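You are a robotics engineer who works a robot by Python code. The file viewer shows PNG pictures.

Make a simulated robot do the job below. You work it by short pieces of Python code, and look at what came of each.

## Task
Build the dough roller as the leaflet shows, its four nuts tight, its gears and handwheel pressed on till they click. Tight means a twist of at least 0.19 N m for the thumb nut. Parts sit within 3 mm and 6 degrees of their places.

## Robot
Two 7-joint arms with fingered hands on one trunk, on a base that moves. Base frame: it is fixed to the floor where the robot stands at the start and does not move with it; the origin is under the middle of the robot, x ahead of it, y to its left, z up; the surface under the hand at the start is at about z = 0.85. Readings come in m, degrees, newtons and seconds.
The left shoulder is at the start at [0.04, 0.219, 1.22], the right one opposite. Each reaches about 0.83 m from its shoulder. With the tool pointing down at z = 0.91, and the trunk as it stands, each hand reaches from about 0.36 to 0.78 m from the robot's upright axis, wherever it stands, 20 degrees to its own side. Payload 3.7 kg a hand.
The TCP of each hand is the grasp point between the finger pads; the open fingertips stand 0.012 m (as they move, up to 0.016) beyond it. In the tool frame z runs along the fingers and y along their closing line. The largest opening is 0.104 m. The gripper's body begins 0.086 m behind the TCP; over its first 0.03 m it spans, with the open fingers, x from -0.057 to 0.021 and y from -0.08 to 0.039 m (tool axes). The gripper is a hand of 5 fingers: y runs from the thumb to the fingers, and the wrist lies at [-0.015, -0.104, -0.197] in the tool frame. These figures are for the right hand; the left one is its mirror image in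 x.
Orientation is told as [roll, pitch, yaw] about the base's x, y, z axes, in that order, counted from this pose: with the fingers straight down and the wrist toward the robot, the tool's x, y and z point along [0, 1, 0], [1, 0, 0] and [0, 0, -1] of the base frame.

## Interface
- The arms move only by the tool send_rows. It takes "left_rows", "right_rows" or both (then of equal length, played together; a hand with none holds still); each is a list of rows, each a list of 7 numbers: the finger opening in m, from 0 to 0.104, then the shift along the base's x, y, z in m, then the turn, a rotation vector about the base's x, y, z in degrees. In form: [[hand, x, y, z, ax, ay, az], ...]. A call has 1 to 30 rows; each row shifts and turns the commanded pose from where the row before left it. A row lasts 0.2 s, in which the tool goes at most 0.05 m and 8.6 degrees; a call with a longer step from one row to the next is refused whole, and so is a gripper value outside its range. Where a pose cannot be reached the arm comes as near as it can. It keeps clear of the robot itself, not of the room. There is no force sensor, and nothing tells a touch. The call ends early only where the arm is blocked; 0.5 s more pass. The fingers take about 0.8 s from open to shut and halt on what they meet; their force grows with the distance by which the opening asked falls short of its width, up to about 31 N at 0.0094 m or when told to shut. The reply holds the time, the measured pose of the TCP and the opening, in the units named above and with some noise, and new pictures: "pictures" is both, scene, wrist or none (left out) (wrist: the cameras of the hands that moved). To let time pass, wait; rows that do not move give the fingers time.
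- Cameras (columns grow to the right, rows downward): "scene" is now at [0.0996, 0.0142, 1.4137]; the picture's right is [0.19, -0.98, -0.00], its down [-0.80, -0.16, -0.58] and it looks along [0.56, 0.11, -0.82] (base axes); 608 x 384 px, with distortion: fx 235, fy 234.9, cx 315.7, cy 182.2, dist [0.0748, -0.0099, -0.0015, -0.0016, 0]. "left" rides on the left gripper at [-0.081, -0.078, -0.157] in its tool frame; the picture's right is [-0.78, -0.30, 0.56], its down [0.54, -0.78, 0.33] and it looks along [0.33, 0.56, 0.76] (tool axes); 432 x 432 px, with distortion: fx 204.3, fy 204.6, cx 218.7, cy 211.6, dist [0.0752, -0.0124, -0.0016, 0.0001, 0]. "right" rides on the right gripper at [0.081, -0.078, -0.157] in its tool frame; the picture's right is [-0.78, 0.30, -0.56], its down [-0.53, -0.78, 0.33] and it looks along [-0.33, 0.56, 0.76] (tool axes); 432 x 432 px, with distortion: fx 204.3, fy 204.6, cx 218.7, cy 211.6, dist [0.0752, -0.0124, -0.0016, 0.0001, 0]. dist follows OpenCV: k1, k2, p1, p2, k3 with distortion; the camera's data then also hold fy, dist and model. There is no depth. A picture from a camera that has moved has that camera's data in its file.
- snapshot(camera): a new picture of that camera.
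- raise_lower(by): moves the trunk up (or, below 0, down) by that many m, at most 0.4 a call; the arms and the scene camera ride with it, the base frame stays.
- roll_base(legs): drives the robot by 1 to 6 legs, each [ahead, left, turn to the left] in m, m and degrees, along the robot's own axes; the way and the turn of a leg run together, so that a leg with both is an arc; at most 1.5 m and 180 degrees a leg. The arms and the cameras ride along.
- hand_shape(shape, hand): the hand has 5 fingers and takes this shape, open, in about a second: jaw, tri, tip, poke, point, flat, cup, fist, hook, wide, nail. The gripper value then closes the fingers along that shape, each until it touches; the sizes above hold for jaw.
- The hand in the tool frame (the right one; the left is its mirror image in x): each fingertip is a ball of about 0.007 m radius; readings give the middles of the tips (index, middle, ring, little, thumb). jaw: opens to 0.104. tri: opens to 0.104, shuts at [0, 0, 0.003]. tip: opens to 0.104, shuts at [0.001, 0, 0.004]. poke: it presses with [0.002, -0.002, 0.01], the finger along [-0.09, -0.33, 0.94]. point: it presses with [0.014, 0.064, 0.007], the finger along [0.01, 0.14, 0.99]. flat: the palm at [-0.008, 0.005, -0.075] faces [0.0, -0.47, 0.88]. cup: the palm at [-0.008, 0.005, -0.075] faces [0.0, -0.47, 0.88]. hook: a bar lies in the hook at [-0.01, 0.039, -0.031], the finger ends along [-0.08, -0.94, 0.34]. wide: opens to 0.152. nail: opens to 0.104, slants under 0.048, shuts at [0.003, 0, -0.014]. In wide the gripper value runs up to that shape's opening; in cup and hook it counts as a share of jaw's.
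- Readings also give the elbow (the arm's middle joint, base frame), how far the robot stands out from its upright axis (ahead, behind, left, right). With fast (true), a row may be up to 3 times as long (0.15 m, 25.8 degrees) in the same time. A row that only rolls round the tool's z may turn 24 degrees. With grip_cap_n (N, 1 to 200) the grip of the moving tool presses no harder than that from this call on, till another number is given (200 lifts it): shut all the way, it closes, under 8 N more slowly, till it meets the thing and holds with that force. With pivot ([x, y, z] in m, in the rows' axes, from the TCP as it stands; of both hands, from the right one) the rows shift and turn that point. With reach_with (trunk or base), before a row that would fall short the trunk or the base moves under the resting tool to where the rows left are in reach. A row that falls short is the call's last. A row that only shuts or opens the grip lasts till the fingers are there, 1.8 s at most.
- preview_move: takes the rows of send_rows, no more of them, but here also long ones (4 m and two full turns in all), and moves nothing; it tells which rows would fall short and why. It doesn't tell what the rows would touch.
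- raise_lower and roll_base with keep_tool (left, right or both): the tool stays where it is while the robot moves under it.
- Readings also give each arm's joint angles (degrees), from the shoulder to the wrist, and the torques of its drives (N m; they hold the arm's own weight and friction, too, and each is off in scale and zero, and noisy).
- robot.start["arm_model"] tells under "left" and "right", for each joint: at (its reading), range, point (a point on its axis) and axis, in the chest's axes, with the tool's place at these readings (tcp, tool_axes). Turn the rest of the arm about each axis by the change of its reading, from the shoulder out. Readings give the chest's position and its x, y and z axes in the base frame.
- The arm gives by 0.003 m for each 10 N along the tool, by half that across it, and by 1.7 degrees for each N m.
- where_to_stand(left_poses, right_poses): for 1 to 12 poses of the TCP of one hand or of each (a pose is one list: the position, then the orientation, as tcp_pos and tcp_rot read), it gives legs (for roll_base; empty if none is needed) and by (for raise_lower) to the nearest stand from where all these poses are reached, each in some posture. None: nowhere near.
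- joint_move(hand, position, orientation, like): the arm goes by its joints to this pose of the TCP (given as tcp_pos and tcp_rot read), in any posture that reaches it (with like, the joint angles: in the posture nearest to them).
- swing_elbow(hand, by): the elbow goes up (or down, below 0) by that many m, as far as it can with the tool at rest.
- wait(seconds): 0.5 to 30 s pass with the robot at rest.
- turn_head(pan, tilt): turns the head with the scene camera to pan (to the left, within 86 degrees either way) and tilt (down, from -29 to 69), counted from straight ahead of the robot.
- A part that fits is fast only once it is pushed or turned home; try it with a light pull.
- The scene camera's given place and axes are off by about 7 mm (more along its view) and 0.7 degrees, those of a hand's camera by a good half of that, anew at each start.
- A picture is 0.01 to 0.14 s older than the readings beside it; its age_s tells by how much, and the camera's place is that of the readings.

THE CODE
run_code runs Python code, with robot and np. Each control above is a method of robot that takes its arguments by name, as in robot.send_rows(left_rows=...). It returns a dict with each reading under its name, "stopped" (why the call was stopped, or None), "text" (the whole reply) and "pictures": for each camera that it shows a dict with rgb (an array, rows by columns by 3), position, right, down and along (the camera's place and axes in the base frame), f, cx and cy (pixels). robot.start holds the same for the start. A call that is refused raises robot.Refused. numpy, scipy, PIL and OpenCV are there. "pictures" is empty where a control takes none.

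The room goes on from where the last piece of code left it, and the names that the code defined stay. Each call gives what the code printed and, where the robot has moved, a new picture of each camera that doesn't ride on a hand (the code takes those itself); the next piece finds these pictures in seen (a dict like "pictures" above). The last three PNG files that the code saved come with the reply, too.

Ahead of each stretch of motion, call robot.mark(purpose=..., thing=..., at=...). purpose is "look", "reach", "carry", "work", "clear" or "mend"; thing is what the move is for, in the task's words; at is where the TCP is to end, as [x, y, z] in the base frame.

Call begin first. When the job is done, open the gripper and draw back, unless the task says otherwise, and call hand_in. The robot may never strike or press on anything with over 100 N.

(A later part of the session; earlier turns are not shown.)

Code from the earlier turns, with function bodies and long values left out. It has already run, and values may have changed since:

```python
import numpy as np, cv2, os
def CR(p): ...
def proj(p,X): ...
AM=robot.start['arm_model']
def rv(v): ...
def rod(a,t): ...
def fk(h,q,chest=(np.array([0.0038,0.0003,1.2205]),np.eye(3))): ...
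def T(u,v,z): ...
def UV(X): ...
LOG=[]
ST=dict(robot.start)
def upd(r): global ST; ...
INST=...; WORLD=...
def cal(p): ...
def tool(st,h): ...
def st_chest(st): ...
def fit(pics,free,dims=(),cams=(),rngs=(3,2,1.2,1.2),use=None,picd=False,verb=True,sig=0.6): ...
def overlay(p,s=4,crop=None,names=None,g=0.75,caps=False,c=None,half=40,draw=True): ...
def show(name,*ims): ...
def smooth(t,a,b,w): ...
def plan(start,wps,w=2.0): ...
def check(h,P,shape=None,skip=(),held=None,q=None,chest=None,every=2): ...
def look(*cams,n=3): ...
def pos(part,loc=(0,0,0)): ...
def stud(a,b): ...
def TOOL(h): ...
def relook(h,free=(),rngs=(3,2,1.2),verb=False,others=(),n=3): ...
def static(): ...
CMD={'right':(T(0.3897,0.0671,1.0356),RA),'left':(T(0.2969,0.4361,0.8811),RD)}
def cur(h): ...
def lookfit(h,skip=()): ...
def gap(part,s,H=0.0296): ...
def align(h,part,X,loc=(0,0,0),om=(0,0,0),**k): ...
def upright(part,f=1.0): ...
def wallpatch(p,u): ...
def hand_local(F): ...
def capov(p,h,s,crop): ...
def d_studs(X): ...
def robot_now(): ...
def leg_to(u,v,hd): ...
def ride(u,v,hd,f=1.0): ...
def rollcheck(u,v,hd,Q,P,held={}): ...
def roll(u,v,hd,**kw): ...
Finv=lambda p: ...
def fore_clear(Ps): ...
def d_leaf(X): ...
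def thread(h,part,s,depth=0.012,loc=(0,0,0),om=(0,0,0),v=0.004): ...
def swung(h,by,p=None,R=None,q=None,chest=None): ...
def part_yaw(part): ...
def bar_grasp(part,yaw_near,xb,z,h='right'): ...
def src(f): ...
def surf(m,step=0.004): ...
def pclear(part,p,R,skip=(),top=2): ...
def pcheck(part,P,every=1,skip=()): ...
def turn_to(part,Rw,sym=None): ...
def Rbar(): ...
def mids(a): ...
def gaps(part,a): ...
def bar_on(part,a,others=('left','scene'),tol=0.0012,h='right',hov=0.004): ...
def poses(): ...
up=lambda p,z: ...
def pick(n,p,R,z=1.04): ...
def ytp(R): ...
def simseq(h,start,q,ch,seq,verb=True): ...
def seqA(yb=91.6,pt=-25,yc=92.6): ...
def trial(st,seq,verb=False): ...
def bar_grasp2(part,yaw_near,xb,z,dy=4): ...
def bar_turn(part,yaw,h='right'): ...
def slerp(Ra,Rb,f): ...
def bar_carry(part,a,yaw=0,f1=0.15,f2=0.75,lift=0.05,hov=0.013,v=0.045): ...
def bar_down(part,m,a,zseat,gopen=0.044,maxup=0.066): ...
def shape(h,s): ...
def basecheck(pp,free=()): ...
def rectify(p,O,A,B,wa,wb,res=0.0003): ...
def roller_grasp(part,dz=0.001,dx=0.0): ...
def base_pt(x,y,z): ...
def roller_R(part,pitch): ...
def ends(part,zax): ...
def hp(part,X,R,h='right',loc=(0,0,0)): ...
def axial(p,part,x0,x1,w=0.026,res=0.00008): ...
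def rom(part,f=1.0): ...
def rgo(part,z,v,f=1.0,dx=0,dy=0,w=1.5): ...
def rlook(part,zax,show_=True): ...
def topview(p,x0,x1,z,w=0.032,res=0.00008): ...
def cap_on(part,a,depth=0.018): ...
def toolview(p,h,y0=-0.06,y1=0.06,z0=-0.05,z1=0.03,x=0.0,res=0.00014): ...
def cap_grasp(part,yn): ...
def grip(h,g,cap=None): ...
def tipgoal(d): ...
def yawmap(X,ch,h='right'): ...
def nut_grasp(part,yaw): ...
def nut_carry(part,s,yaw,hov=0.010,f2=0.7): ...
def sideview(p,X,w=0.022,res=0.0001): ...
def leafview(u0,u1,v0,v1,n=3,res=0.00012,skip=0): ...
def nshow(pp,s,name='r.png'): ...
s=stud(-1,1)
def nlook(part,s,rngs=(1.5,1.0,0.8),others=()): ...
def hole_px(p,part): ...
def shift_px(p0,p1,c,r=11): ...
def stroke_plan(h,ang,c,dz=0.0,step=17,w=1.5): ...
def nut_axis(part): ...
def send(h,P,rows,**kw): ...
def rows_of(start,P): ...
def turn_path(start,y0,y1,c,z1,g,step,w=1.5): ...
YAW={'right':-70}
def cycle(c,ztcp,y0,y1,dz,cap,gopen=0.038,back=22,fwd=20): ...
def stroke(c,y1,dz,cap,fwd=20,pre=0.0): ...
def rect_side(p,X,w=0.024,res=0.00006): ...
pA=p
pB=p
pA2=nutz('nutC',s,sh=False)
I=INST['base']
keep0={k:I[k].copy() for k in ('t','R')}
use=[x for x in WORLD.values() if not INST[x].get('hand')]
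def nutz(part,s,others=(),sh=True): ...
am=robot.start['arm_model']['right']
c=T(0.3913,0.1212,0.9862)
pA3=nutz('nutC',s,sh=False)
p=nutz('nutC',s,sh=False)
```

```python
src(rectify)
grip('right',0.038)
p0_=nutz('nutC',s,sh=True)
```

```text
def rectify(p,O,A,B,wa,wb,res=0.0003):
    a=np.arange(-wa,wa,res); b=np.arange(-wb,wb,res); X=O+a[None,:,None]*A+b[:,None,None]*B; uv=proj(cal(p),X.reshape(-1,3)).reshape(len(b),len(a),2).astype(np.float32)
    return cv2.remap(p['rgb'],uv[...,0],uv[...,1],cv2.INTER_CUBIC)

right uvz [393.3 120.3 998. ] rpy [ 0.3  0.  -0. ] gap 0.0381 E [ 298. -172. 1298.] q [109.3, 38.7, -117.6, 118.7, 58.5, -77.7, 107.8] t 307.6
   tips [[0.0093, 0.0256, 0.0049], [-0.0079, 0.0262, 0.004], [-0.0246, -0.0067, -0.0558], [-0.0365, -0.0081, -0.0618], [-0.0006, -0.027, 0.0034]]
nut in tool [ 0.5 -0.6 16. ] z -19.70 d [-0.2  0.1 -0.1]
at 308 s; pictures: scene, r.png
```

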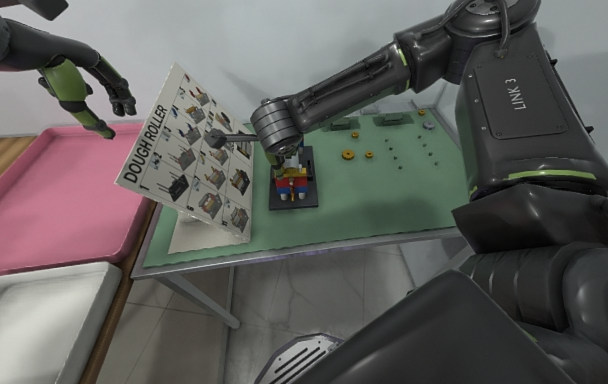

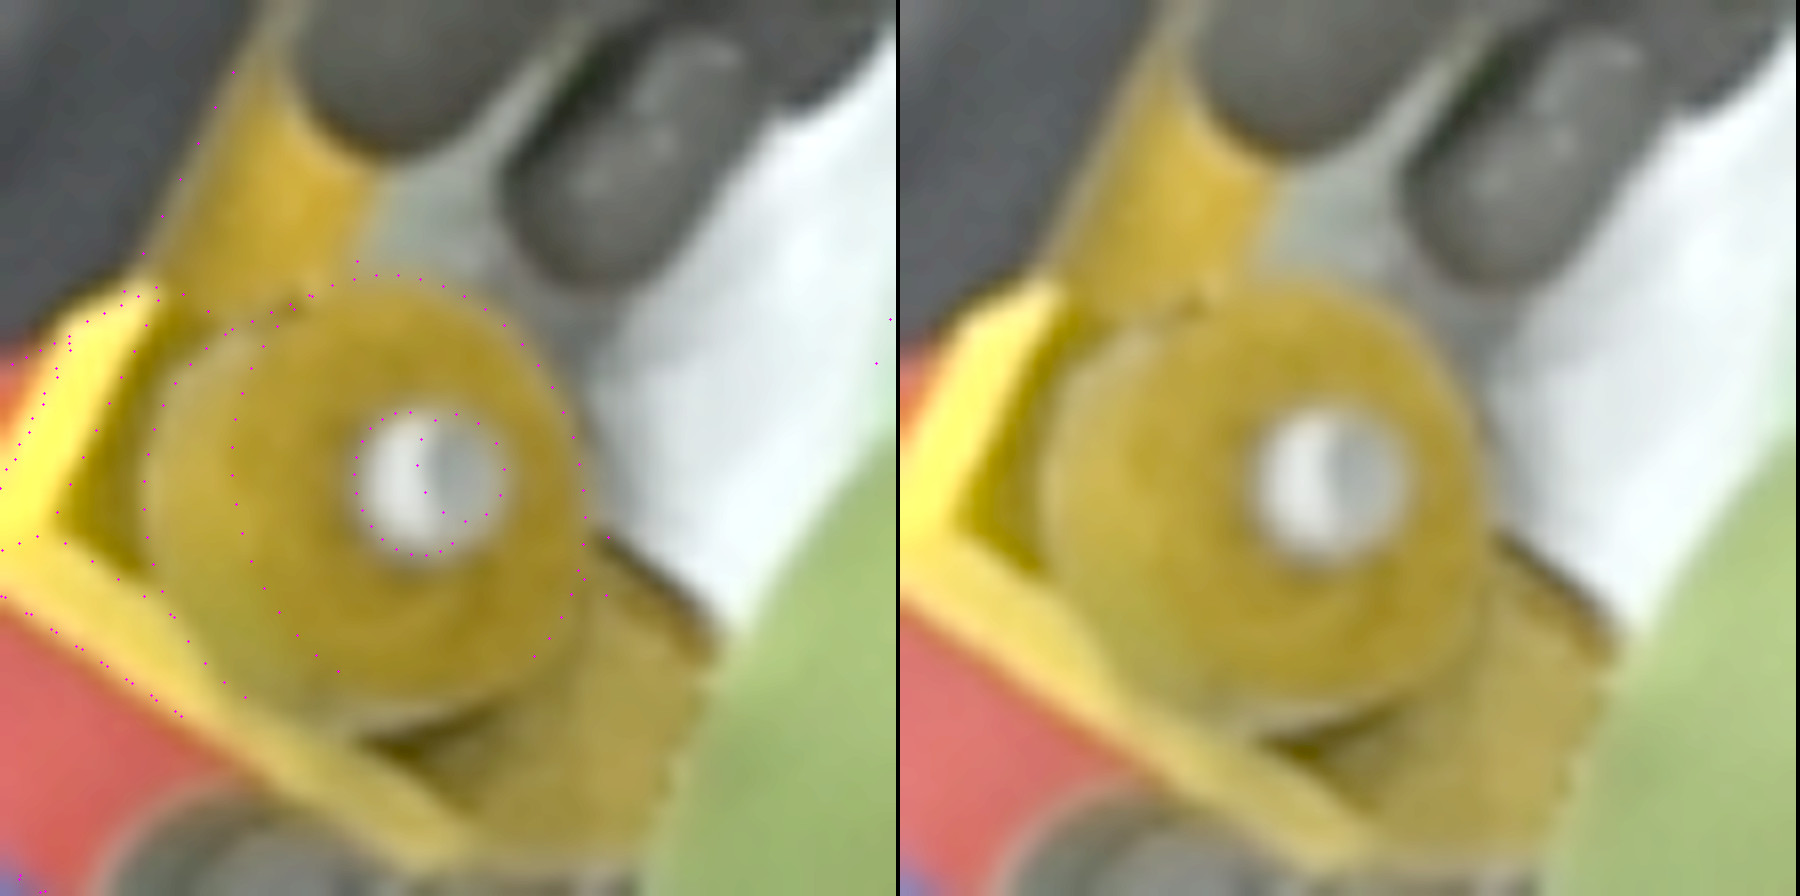

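```python
def twist(c,ang,cap=31,pre=0.0,step=8):
    st=cur('right'); P=[]
    if pre: P.append((st[0]+[0,0,pre],st[1],st[2]))
    b=P[-1] if P else st
    if st[2]>0: P.append((b[0],b[1],0.0))
    b=P[-1] if P else st; n=abs(ang)/step; N=int(np.ceil(n+1)); 
    for f in smooth(np.arange(1,N+1)*(n+1)/N,0,n,1):
        Rz=rv([0,0,ang*f]); P.append((c+Rz@(b[0]-c),Rz@b[1],0.0))
    r=send('right',P,rows_of(st,P),grip_cap_n=cap); YAW['right']+=ang
    print('   torq',ST['right_joint torques'],'tips',(np.array(ST['right_fingertips'])[[0,1,4]]*1e3).round(1).tolist())
print(ST['right_joint torques'])
twist(c,-24,cap=40,pre=-0.0015)
p=nutz('nutC',s,sh=True)
```

```text
[12.22, -2.25, 5.15, -0.67, -0.62, -0.15, 0.12]
right uvz [389.9 120.8 995.8] rpy [ -0.3   0.  -24.2] gap 0.0109 E [ 305. -128. 1298.] q [107.9, 30.3, -116.3, 112.1, 68.0, -90.8, 127.9] t 309.9
   off [-2.5  0.6  0.7] [-0.3  0.1 -0.2]
   torq [14.5, -0.97, 5.29, -2.08, -1.4, -0.54, 0.32] tips [[13.4, 13.4, 4.2], [-12.7, 7.3, 2.5], [-4.4, -15.0, 2.6]]
nut in tool [ 2.   0.5 14.5] z -20.33 d [0.4 0.2 0.6]
at 310 s; pictures: scene, r.png
```

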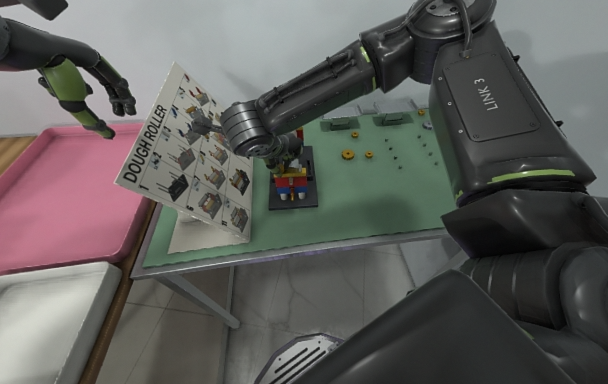

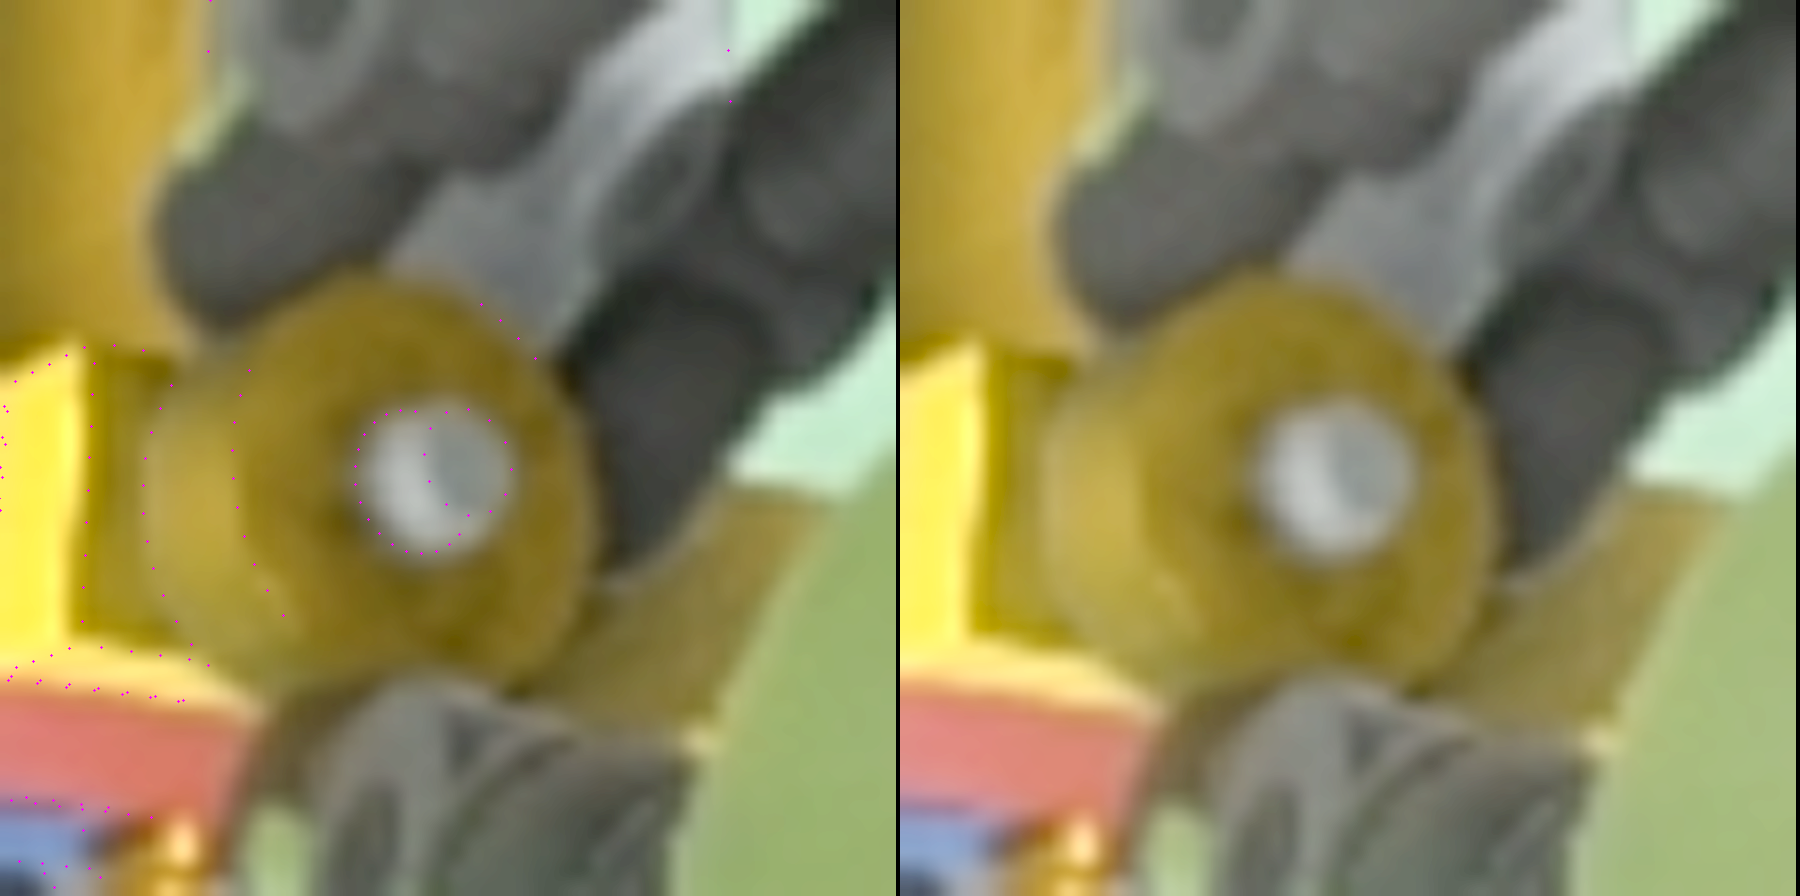

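```python
p24=p
twist(c,-30,cap=40)
p=nutz('nutC',s,sh=True)
```

```text
right uvz [388.4 114.6 995.3] rpy [ -0.5  -0.3 -54. ] gap 0.0099 E [ 309.  -86. 1287.] q [104.8, 23.4, -113.5, 99.8, 81.8, -102.9, 148.4] t 311.4
   off [-3.4 -5.2  0.2] [-0.6  0.1 -0. ]
   torq [16.62, -2.33, 7.3, -3.92, -2.97, 1.1, 0.73] tips [[8.1, 13.9, 5.2], [-10.1, 4.5, -0.2], [-7.3, -11.7, 0.7]]
nut in tool [ 6.1 -2.1 13.8] z -19.93 d [-0.3  1.5  0.4]
at 311 s; pictures: scene, r.png
```

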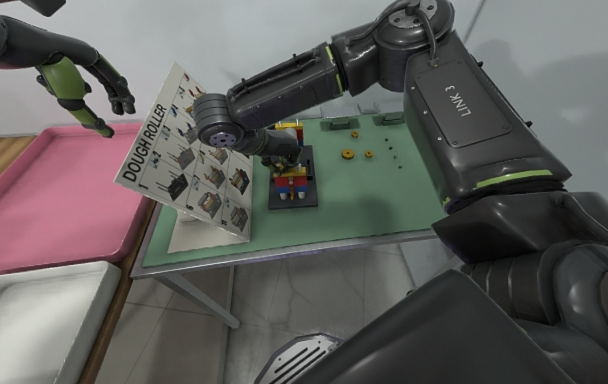

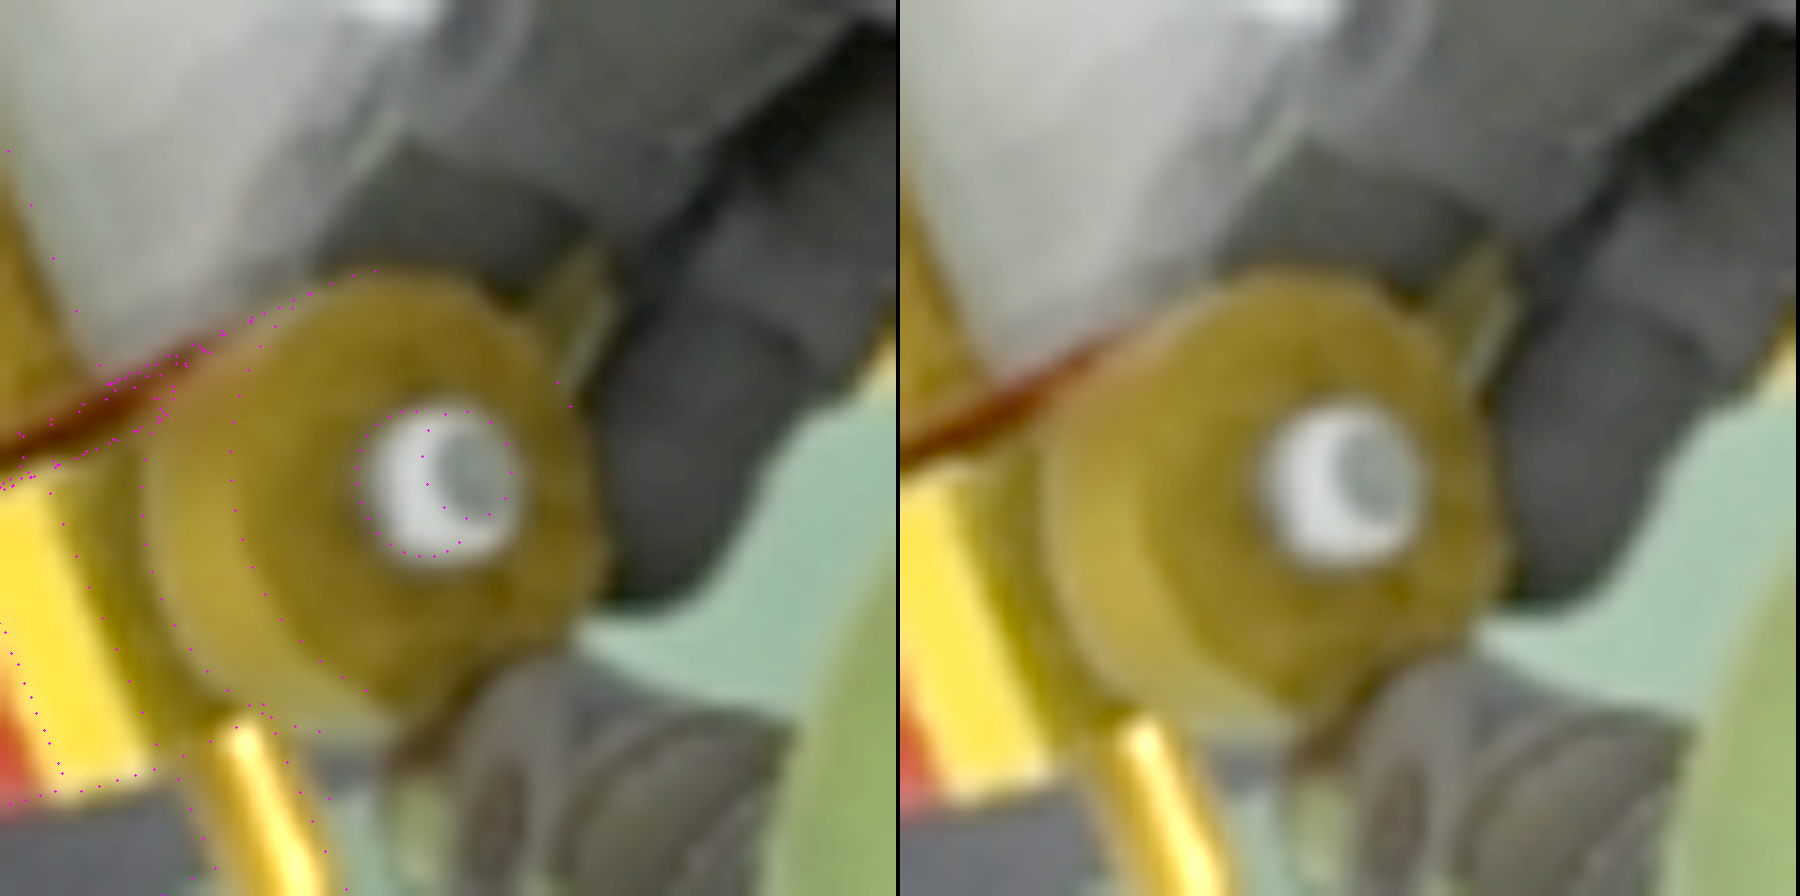

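```python
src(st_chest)
def frames(h,q,chest):
    m=AM[h]; R=chest[1].copy(); t=np.array(chest[0],float); Ps=[];As=[];Rs=[]
    for i in range(7):
        Ps.append(R@m['P'][i]+t); As.append(R@m['A'][i])
        Ri=rod(m['A'][i],np.radians(q[i]-m['q0'][i])); t=t+R@(m['P'][i]-Ri@m['P'][i]); R=R@Ri; Rs.append(R)
    return np.array(Ps),np.array(As),Rs,R@np.array(m['tcp'])+t
def Ygrav(h,st):
    Ps,As,Rs,tc=frames(h,st[h+'_joint angles'],st_chest(st)); Y=np.zeros((7,28)); g=np.array([0,0,9.81])
    for j in range(7):
        for i in range(j,7):
            Y[j,4*i]=As[j]@np.cross(Ps[i]-Ps[j],g)
            for k in range(3): Y[j,4*i+1+k]=As[j]@np.cross(Rs[i][:,k],g)
    return Y
def Jac(h,st,X=None):
    Ps,As,Rs,tc=frames(h,st[h+'_joint angles'],st_chest(st)); X=tc if X is None else X
    return np.c_[np.cross(As,X-Ps),As]
GM={}
def gfit(h,sts):
    Y=np.array([Ygrav(h,s_) for s_ in sts]); tq=np.array([s_[h+'_joint torques'] for s_ in sts]); sd=np.array([1,1,.7,.7,.3,.3,.08]); w=np.ones(len(sts))
    for it in range(8):
        A=np.concatenate([Y,np.tile(np.eye(7),(len(sts),1,1))],2)/sd[None,:,None]*w[:,None,None]
        A=A.reshape(-1,35); th=np.linalg.solve(A.T@A+1e-2*np.eye(35),A.T@(tq/sd*w[:,None]).ravel())
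        r=tq-Y@th[:28]-th[28:]; sd=1.48*np.median(np.abs(r),0); w=1/np.sqrt(1+((r/sd)**2).mean(1)/4)
    GM[h]=(th,sd); print('sd',sd.round(3),'off',th[28:].round(2),len(sts)); return r
def wrench(h,st=None,X=None,prior=(30,30,30,0.1,0.1,1.0),verb=True):
    st=st or ST; th,sd=GM[h]; r=np.array(st[h+'_joint torques'])-Ygrav(h,st)@th[:28]-th[28:]; J=Jac(h,st,X)
    A=J/sd[:,None]; C=np.linalg.inv(A.T@A+np.diag(1/np.array(prior,float)**2)); w=C@A.T@(r/sd)
    if verb: print('t %.1f F(uvz)'%st['t'],UV(w[:3]).round(1),'M',w[3:].round(2),'sd',np.sqrt(np.diag(C)).round(2),'res',r.round(2))
    return w
r=gfit('right',[x for x in LOG if 'right_joint torques' in x and x['t']<300])
for st in LOG[-16:]: wrench('right',st,X=up(c,0.992))
```

```text
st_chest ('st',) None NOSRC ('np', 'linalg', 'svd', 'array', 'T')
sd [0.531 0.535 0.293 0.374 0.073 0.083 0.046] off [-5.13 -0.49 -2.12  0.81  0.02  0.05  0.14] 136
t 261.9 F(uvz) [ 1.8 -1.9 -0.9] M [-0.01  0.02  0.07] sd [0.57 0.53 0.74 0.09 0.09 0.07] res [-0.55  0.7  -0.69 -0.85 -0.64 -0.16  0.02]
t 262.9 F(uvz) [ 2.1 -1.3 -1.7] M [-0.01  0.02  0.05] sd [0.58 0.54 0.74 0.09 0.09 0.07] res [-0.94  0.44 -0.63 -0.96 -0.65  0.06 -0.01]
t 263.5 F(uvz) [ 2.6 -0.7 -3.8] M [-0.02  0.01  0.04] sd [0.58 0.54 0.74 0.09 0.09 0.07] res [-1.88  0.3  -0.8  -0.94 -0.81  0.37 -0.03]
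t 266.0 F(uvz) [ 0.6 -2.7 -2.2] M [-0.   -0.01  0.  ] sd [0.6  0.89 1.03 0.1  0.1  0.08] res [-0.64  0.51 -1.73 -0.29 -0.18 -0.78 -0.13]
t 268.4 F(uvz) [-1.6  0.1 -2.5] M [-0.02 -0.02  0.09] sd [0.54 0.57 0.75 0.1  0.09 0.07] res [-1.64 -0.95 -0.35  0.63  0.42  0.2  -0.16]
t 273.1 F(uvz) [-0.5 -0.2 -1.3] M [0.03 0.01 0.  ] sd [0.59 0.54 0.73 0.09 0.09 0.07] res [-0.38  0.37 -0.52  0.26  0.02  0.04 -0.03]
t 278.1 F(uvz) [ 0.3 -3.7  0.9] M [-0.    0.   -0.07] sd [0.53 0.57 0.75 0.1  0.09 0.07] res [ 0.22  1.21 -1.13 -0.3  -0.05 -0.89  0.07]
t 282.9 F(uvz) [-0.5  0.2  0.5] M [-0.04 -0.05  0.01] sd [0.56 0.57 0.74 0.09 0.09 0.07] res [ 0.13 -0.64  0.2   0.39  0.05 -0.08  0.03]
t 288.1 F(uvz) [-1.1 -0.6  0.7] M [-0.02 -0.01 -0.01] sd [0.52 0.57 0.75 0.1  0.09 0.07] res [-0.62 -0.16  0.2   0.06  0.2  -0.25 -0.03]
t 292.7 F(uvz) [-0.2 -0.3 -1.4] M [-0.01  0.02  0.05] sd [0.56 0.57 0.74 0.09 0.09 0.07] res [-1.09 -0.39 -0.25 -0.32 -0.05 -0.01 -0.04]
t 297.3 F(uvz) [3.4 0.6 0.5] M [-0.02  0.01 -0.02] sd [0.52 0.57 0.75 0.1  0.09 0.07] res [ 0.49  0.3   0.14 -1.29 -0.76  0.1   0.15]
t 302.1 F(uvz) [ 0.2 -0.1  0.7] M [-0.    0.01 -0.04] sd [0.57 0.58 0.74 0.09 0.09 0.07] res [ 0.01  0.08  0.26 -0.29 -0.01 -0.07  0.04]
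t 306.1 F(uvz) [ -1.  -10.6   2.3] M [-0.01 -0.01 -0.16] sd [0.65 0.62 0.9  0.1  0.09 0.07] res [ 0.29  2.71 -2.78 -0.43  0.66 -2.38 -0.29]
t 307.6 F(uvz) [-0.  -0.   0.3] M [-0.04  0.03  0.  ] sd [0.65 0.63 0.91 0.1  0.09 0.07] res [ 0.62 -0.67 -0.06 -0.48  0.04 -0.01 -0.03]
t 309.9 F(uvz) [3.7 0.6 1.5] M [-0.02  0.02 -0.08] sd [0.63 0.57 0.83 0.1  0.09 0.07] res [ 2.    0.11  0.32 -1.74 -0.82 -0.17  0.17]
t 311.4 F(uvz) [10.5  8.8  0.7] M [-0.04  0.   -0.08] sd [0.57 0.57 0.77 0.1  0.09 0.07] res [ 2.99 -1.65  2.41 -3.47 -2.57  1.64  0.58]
at 311 s; pictures: none, as the robot has not moved
```

```python
r=robot.preview_move(right_rows=[[0,0,0,0,0,0,0]]); print(r.keys(), r['text'][:300])
L1=[ST]
for i in range(4): L1.append(upd(robot.wait(seconds=0.5)))
for st in L1: wrench('right',st,X=up(c,0.992)); print('      ',st['right_joint torques'],st['right_tcp_rot'],(UV(np.array(st['right_tcp_pos']))*1e3).round(1),(np.array(st['right_fingertips'])[[0,1,4]]*1e3).round(1).tolist())
```

```text
dict_keys(['stopped', 'text', 'every row is in reach', 'right fingertips at the last pose, as now bent (base frame)', 'pictures']) every row is in reach
right fingertips at the last pose, as now bent (base frame): [[0.383, 0.181, 0.991], [0.364, 0.175, 0.996], [0.347, 0.17, 1.062], [0.338, 0.162, 1.066], [0.354, 0.188, 0.995]]
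t 311.4 F(uvz) [10.5  8.8  0.7] M [-0.04  0.   -0.08] sd [0.57 0.57 0.77 0.1  0.09 0.07] res [ 2.99 -1.65  2.41 -3.47 -2.57  1.64  0.58]
       [16.62, -2.33, 7.3, -3.92, -2.97, 1.1, 0.73] [-0.5, -0.3, -44.3] [388.4 114.6 995.3] [[8.1, 13.9, 5.2], [-10.1, 4.5, -0.2], [-7.3, -11.7, 0.7]]
t 311.9 F(uvz) [13.  10.6  0.5] M [-0.02  0.05 -0.04] sd [0.57 0.56 0.76 0.1  0.09 0.07] res [ 3.71 -1.03  2.9  -4.19 -3.13  2.09  0.65]
       [17.37, -1.7, 7.79, -4.65, -3.52, 1.55, 0.8] [-0.7, -0.4, -44.6] [387.2 112.8 996.2] [[9.6, 14.3, 5.1], [-9.4, 1.4, 0.4], [-6.6, -10.3, 0.7]]
t 312.6 F(uvz) [-2.4 14.7  1.6] M [-0.01 -0.05  0.03] sd [0.56 0.57 0.77 0.1  0.09 0.07] res [ 1.63 -5.82  4.82  1.01 -0.11  2.96  0.13]
       [15.34, -6.56, 9.72, 0.55, -0.51, 2.42, 0.28] [-0.3, -0.4, -45.2] [397.4 111.6 993. ] [[8.5, 4.5, 2.6], [-7.6, 8.9, 3.3], [-9.2, 5.2, -3.9]]
t 313.1 F(uvz) [-7.  15.2  2.5] M [-0.01 -0.05 -0.02] sd [0.56 0.57 0.77 0.1  0.09 0.07] res [ 0.88 -6.65  5.44  2.23  0.8   3.03 -0.03]
       [14.58, -7.39, 10.33, 1.77, 0.4, 2.49, 0.12] [-0.1, -0.6, -45.2] [397.6 112.1 993.5] [[7.2, 4.0, 4.6], [-7.7, 7.1, 2.9], [-9.2, 5.2, -3.9]]
t 313.6 F(uvz) [-7.2 15.3  2.1] M [-0.04 -0.01  0.09] sd [0.56 0.57 0.77 0.1  0.09 0.07] res [ 0.17 -6.94  5.57  1.9   0.87  3.1  -0.16]
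       [13.87, -7.67, 10.47, 1.44, 0.47, 2.56, -0.01] [-0.1, -0.6, -45.3] [397.8 111.5 996.1] [[8.9, 3.6, 3.9], [-8.7, 7.8, 4.4], [-8.7, 4.5, -2.6]]
at 314 s; pictures: scene
```

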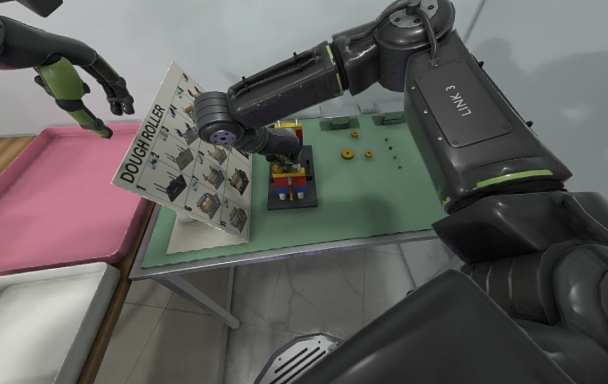

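```python
p=relook('right',[],rngs=(5,4,3,2,1.2)); a,B=TOOL('right'); print('nut in tool',(B.T@(pos('nutC')-a)*1e3).round(1),'d',(UV(CR(p).T@p['d'][:3])*1e3).round(1),np.degrees(p['d'][3:]).round(2), ST['robot x, y, heading'],[x['robot x, y, heading'] for x in LOG[-8:]])
show('r.png',overlay(p,2.2,g=0.7),overlay(p,10,c=s,half=45,draw=False,g=0.6))
```

```text
nut in tool [  2.5 -10.7  14.4] d [-1.   0.2  0.5] [-0.02 -0.07 -0.13] [-0.1291, 0.0739, 31.2] [[-0.1312, 0.0792, 31.7], [-0.1312, 0.0791, 31.6], [-0.1312, 0.079, 31.6], [-0.1312, 0.0791, 31.6], [-0.1313, 0.079, 31.6], [-0.1287, 0.0738, 31.2], [-0.1288, 0.0739, 31.2], [-0.1291, 0.0739, 31.2]]
at 314 s; pictures: r.png
```

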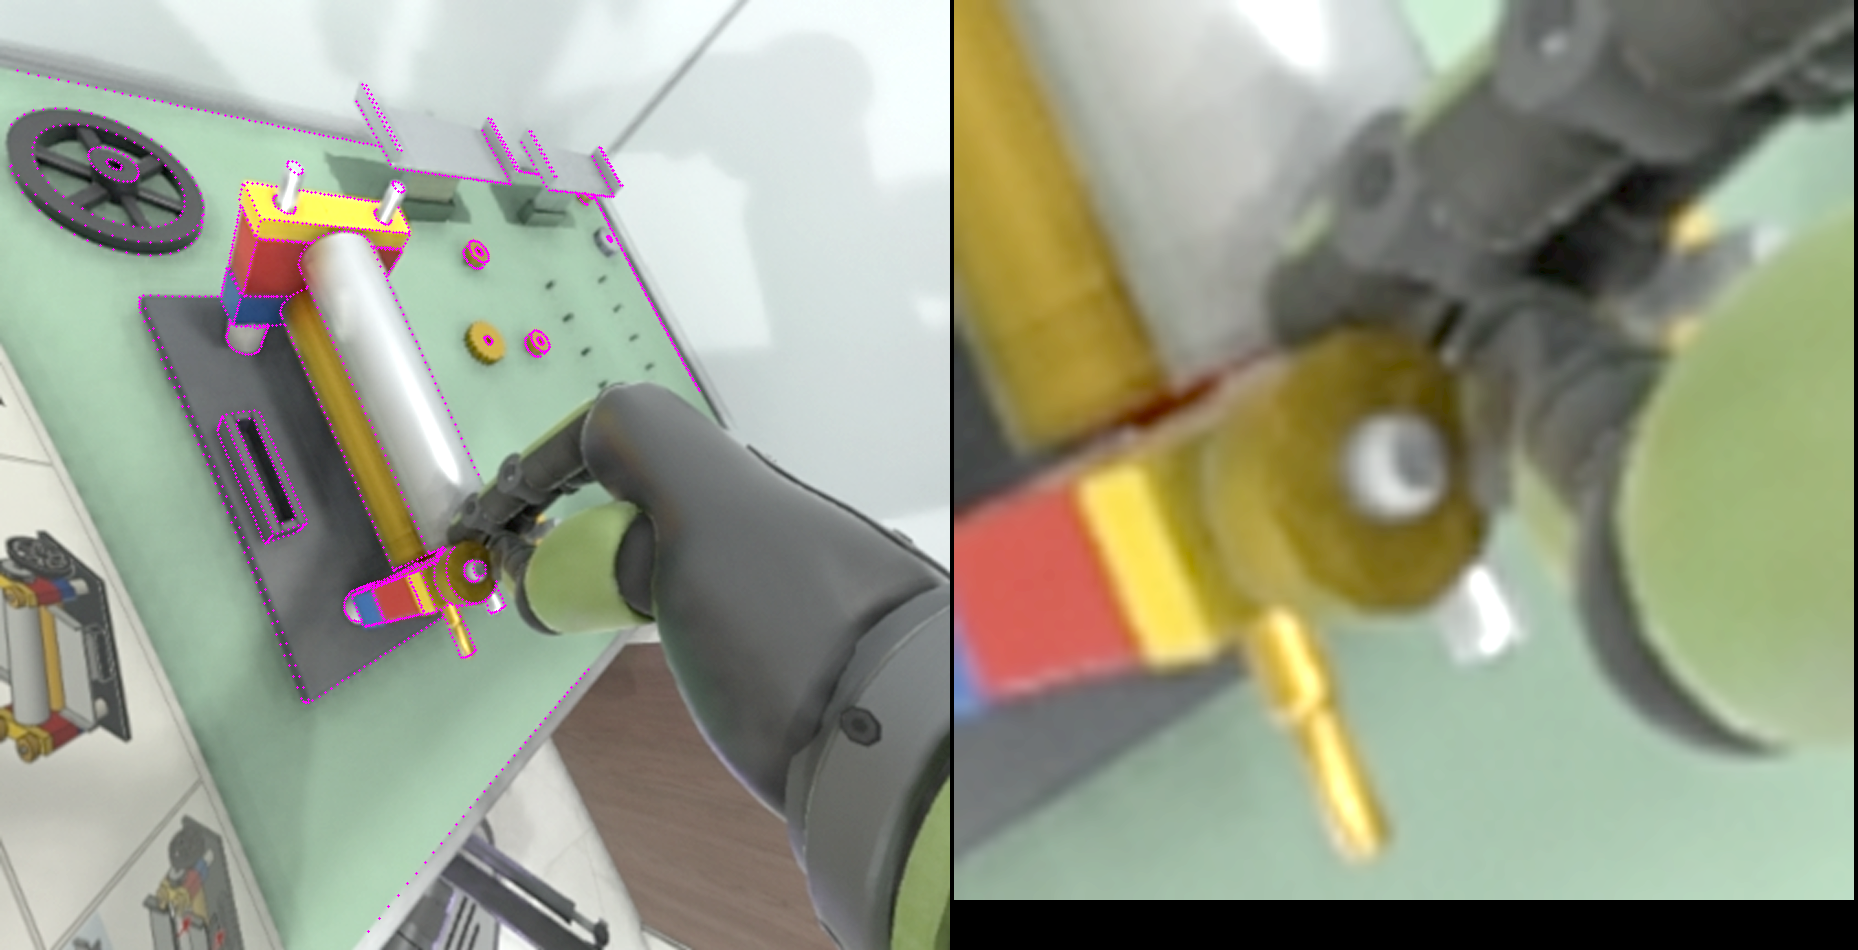

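```python
robot.mark(purpose='mend',thing='thumb nut',at=[float(x) for x in up(c,1.02)])
a,B=TOOL('right'); p0,R0=CMD['right']; print(UV(a-p0)*1e3)
side=up(a,p0[2])-B[:,0]*0.003+B[:,1]*0.002
P=plan(cur('right'),[dict(p=side,g=0.0,v=0.008),dict(p=up(side,1.020),g=0.0,v=0.012)],w=1.5)
P+= [(up(side,1.020)*0.5+up(c,1.020)*0.5,R0,0.038),(up(c,1.020),R0,0.038)]
print([((UV(x[0])*1e3).round(1).tolist(),x[2]) for x in P])
send('right',P,rows_of(cur('right'),P),grip_cap_n=10); wrench('right'); print(ST['robot x, y, heading'])
p=nutz('nutC',s,sh=True)
```

```text
[ 4.4693 -8.0851  0.4896]
[([392.3, 118.0, 995.1], np.float64(0.0)), ([393.8, 112.7, 995.3], np.float64(0.0)), ([394.8, 108.9, 999.5], np.float64(0.0)), ([395.0, 108.4, 1008.8], np.float64(0.0)), ([395.0, 108.4, 1017.2], np.float64(0.0)), ([395.0, 108.4, 1020.0], np.float64(0.0)), ([393.1, 114.8, 1020.0], 0.038), ([391.3, 121.2, 1020.0], 0.038)]
right uvz [ 391.4  123.1 1021.8] rpy [ -0.2  -0.1 -54.1] gap 0.033 E [ 305.  -83. 1312.] q [109.3, 22.2, -114.9, 99.0, 85.6, -102.0, 147.3] t 315.7
   off [0.1 1.9 1.8] [-0.2  0.1 -0.1]
t 315.7 F(uvz) [-0.2 -0.1  0.3] M [0.02 0.   0.01] sd [0.57 0.58 0.76 0.1  0.09 0.07] res [-0.05  0.39  0.18  0.19  0.01 -0.02 -0.01]
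[-0.1291, 0.0739, 31.2]
nut in tool [-0.1  2.5 40.1] z -19.84 d [-0.5  1.2  0.5]
at 316 s; pictures: scene, r.png
```

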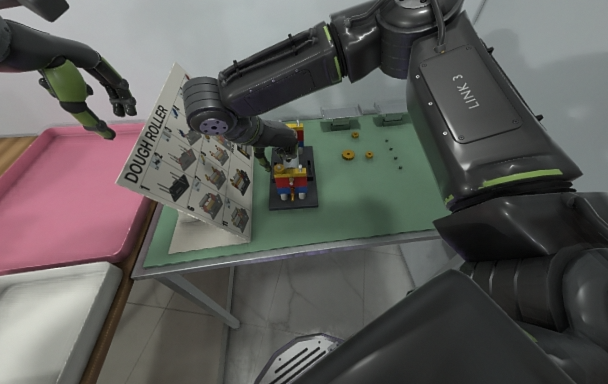

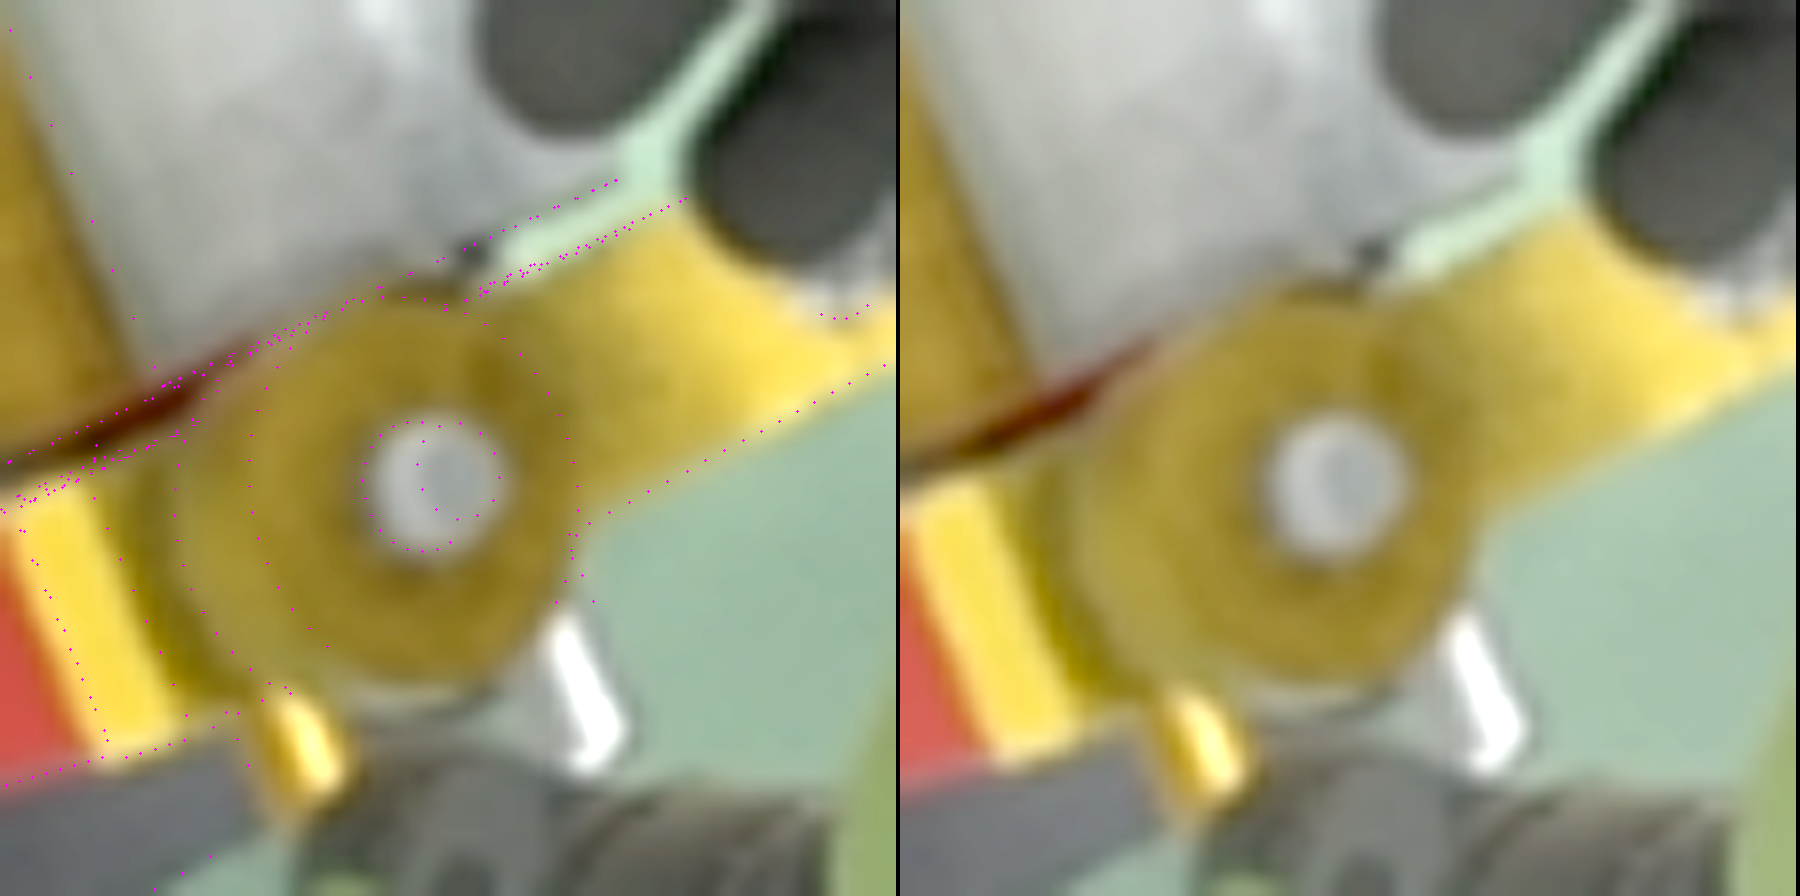

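```python
from scipy.ndimage import map_coordinates, gaussian_filter1d
def outline(p,X,r0=0.0125,dr=0.0025,n=180):
    q=cal(p); th=np.arange(n)*2*np.pi/n; rs=np.arange(r0-dr,r0+dr,0.0001); im=p['rgb'].astype(float)
    D_=np.c_[np.cos(th),np.sin(th),0*th]; P_=X+D_[:,None,:]*rs[None,:,None]; uv=proj(q,P_.reshape(-1,3))
    V=np.stack([map_coordinates(im[...,k],[uv[:,1],uv[:,0]],order=3) for k in range(3)],-1).reshape(n,len(rs),3)
    G=np.linalg.norm(gaussian_filter1d(V,3,axis=1,order=1,mode='nearest'),axis=2); i=G[:,6:-6].argmax(1)+6
    w=np.maximum(G-0.5*G[np.arange(n),i][:,None],0)*(np.abs(np.arange(len(rs))[None]-i[:,None])<10); r=(w*rs).sum(1)/w.sum(1)
    cam=np.array(q['position']); az=np.arctan2(*(cam-X)[[1,0]]); far=np.cos(th-az)<0.1
    return np.degrees(th),r*1e3,G[np.arange(n),i],far
import matplotlib; matplotlib.use('Agg'); import matplotlib.pyplot as plt
items=[('pA',pA,-16.6),('pB',pB,-17.6),('pA2',pA2,-17.6),('pA3',pA3,-18.6),('p0_',p0_,-19.5),('p24',p24,-19.6),('now',p,-19.7)]
fig,ax=plt.subplots(len(items),1,figsize=(14,14))
for a_,(nm,q,z) in zip(ax,items):
    th,r,g,far=outline(q,s+[0,0,(z+15)*1e-3]); a_.scatter(th[far],r[far],c=g[far],vmin=0,vmax=8,s=14); a_.set_ylim(11,13.7); a_.set_xlim(0,360); a_.set_ylabel(nm); a_.set_xticks(range(0,360,15)); a_.grid()
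plt.tight_layout(); plt.savefig('r.png',dpi=100); plt.close()
```

```text
Traceback (most recent call last):
  File "code166", line 10, in <module>
    import matplotlib; matplotlib.use('Agg'); import matplotlib.pyplot as plt
    ^^^^^^^^^^^^^^^^^
ModuleNotFoundError: No module named 'matplotlib'
at 316 s; pictures: none, as the robot has not moved
```

```python
def plot_out(items,s):
    ims=[]
    for nm,q,z in items:
        th,r,g,far=outline(q,s+[0,0,(z+15)*1e-3]); im=np.full((190,1440,3),255,np.uint8)
        for t in range(0,360,15): cv2.line(im,(t*4,0),(t*4,189),(220,220,220),1); cv2.putText(im,str(t),(t*4+2,185),0,0.35,(0,0,0))
        for rr in (11.5,12,12.5,13): cv2.line(im,(0,int((13.6-rr)*70)),(1439,int((13.6-rr)*70)),(200,200,255),1)
        for t,rr,gg,f in zip(th,r,g,far):
            if f: k=int(np.clip(255-gg*45,0,230)); cv2.circle(im,(int(t*4),int((13.6-rr)*70)),3,(k,k,k),-1)
        cv2.putText(im,nm,(5,20),0,0.6,(200,0,0)); im[-1]=0; ims.append(im)
    from PIL import Image; Image.fromarray(np.vstack(ims)).save('r.png')
items=[('pA',pA,-16.6),('pB',pB,-17.6),('pA2',pA2,-17.6),('pA3',pA3,-18.6),('p0_',p0_,-19.5),('p24',p24,-19.6),('now',p,-19.7)]
plot_out(items,s)
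```

```text
at 316 s; pictures: r.png
```

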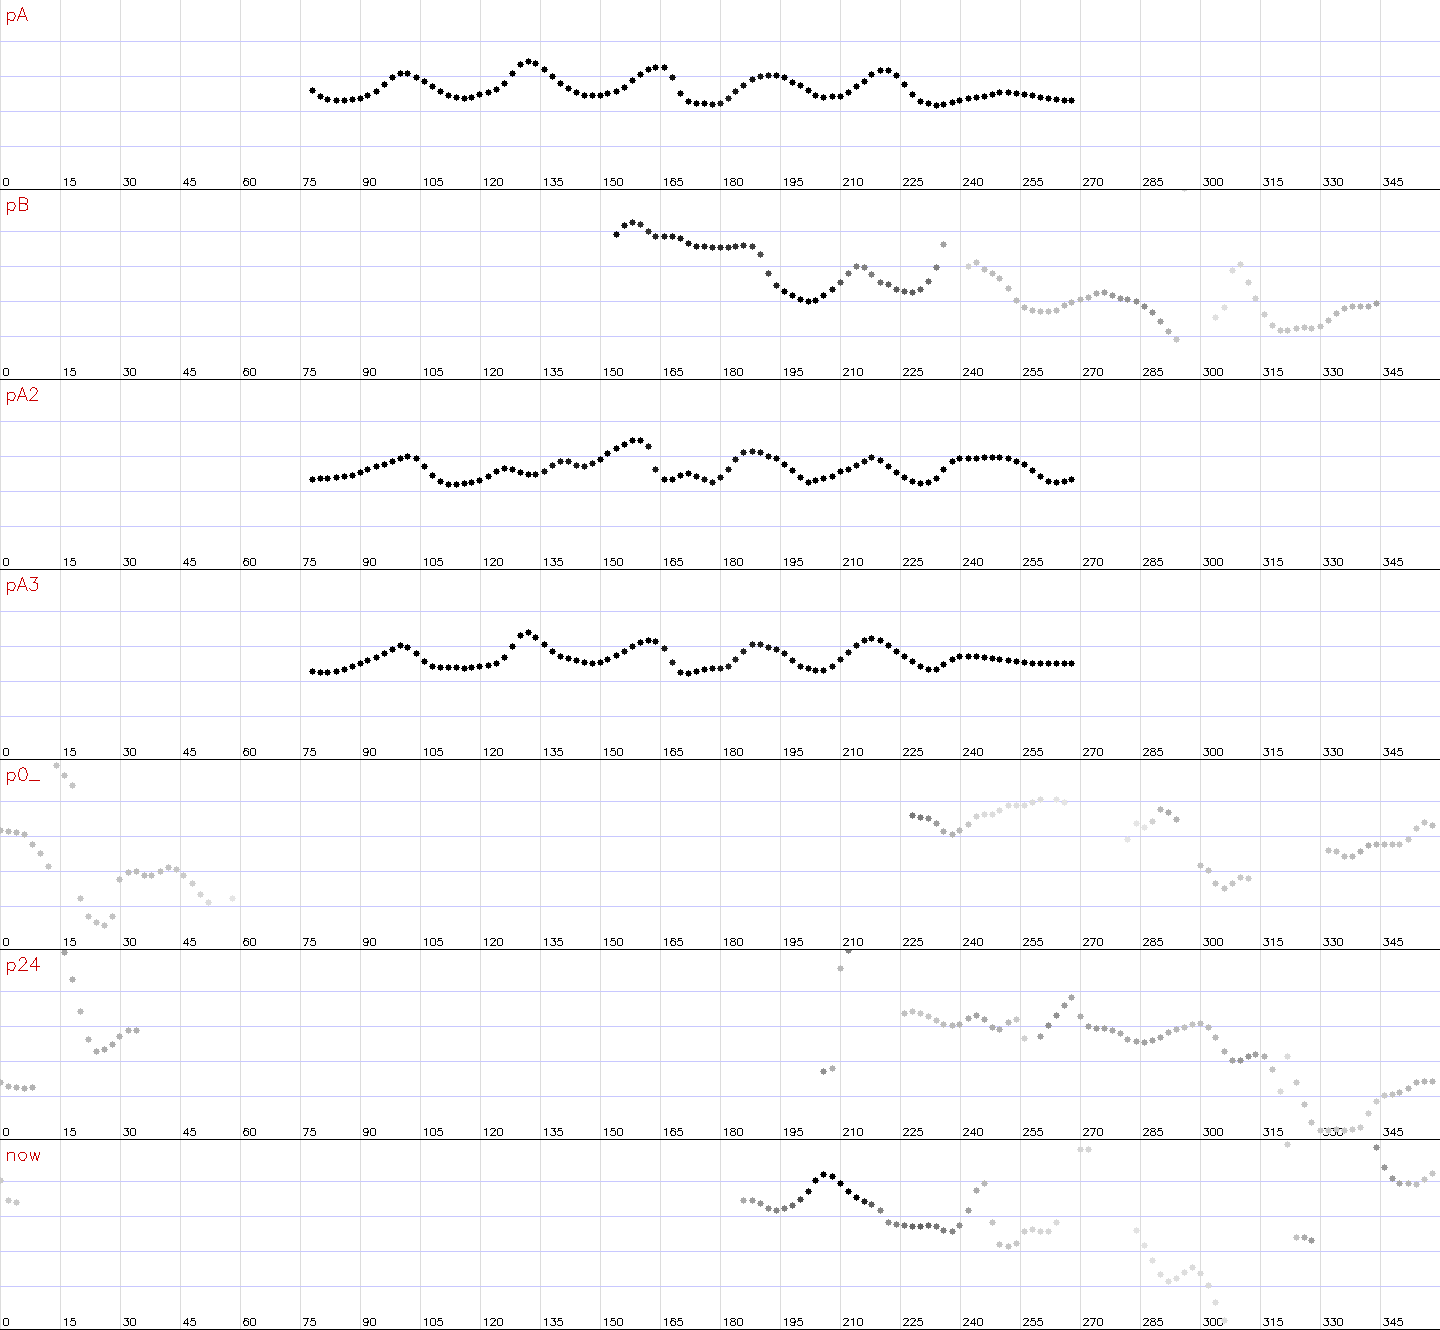

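```python
def phase(p,X,verb=True,gmin=3.0):
    th,r,g,far=outline(p,X); m=far&(g>gmin)&(np.abs(r-12.35)<0.8)&np.isfinite(r)
    # background must be mat or base (not the hand)
    q=cal(p); t=np.radians(th); uv=proj(q,X+0.0160*np.c_[np.cos(t),np.sin(t),0*t]); col=np.stack([map_coordinates(p['rgb'][...,k].astype(float),[uv[:,1],uv[:,0]],order=1) for k in range(3)],-1)
    m&=(col[:,1]>col[:,0]+8)&(col[:,1]>90)
    m&=np.roll(m,2)&np.roll(m,-2)
    if m.sum()<15: print('phase: too few',m.sum()); return None
    t=t[m]; A=np.c_[np.ones(len(t)),np.cos(t),np.sin(t),np.cos(12*t),np.sin(12*t)]; x=np.linalg.lstsq(A,r[m],rcond=None)[0]
    ph=np.degrees(np.arctan2(x[4],x[3]))/12%30
    if verb: print('phase %.1f amp %.2f arc %d rms %.2f'%(ph,np.hypot(x[3],x[4]),2*m.sum(),np.std(r[m]-A@x)))
    return ph
for nm,q,z in items: print(nm,end=' '); phase(q,s+[0,0,(z+15)*1e-3])
robot.mark(purpose='work',thing='thumb nut',at=[float(x) for x in up(c,0.996)])
st=cur('right'); P=turn_path(st,YAW['right'],190,c,0.9945,0.038,22)
print(check('right',P,skip=('nutC','base','cap1','cap2','silver')))
send('right',P,rows_of(st,P)); YAW['right']=190; wrench('right',X=up(c,0.992))
p=nutz('nutC',s,sh=True); XT=s+[0,0,-0.0047]; phase(p,XT)
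```

```text
pA phase 12.1 amp 0.19 arc 184 rms 0.07
pB phase: too few 0
pA2 phase 8.0 amp 0.15 arc 184 rms 0.11
pA3 phase 10.1 amp 0.16 arc 184 rms 0.08
p0_ phase: too few 0
p24 phase: too few 0
now phase: too few 0
0 [ 391.  121. 1019.] g38 E [ 305.  -90. 1312.] q [ 110.   24. -116.  102.   82.  -99.  143.] arm [165. 361. 421. 315. 187.] [(38.7, 'red1', 'mid2'), (66.2, 'gold', 'mid2')] 
2 [ 392.  121. 1015.] g38 E [ 297. -156. 1315.] q [ 113.   36. -119.  117.   64.  -81.  113.] arm [223. 296. 429. 311. 183.] [(37.1, 'red1', 'mid2'), (63.2, 'gold', 'mid2')] 
4 [ 392.  121. 1011.] g38 E [ 276. -227. 1303.] q [ 115.   49. -123.  119.   61.  -51.   68.] arm [281. 225. 427. 306. 167.] [(31.6, 'red1', 'ix2'), (64.5, 'gold', 'mid2')] 
6 [ 392.  122. 1006.] g38 E [ 273. -242. 1285.] q [ 111.   52. -121.  106.  107.  -37.  -13.] arm [305. 210. 357. 302. 156.] [(27.1, 'red1', 'mid2'), (56.7, 'gold', 'thb2')] 
8 [ 391.  122. 1002.] g38 E [ 298. -201. 1246.] q [  98.   45. -106.   85.  132.  -65.  -72.] arm [281. 251. 285. 297. 159.] [(22.8, 'red1', 'thb2'), (50.2, 'gold', 'thb2')] 
10 [390. 122. 997.] g38 E [ 317. -122. 1235.] q [  94.   31. -103.   66.  133.  -94. -109.] arm [221. 330. 248. 293. 157.] [(21.8, 'red1', 'mid2'), (48.3, 'gold', 'thb2')] 
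12 [390. 121. 994.] g38 E [ 318.  -80. 1235.] q [  94.   23. -104.   60.  127. -106. -131.] arm [180. 361. 253. 290. 158.] [(19.5, 'red1', 'thb2'), (49.7, 'gold', 'thb2')] 
None
Traceback (most recent call last):
  File "code168", line 16, in <module>
    send('right',P,rows_of(st,P)); YAW['right']=190; wrench('right',X=up(c,0.992))
    ~~~~^^^^^^^^^^^^^^^^^^^^^^^^^
  File "code145", line 3, in send
    r=upd(robot.send_rows(**{h+'_rows':rows},**kw)); GRIP[h]=rows[-1][0]
          ~~~~~~~~~~~~~~~^^^^^^^^^^^^^^^^^^^^^^^^^
Refused: row 2 steps farther than a row can; nothing moved
at 316 s; pictures: scene
```

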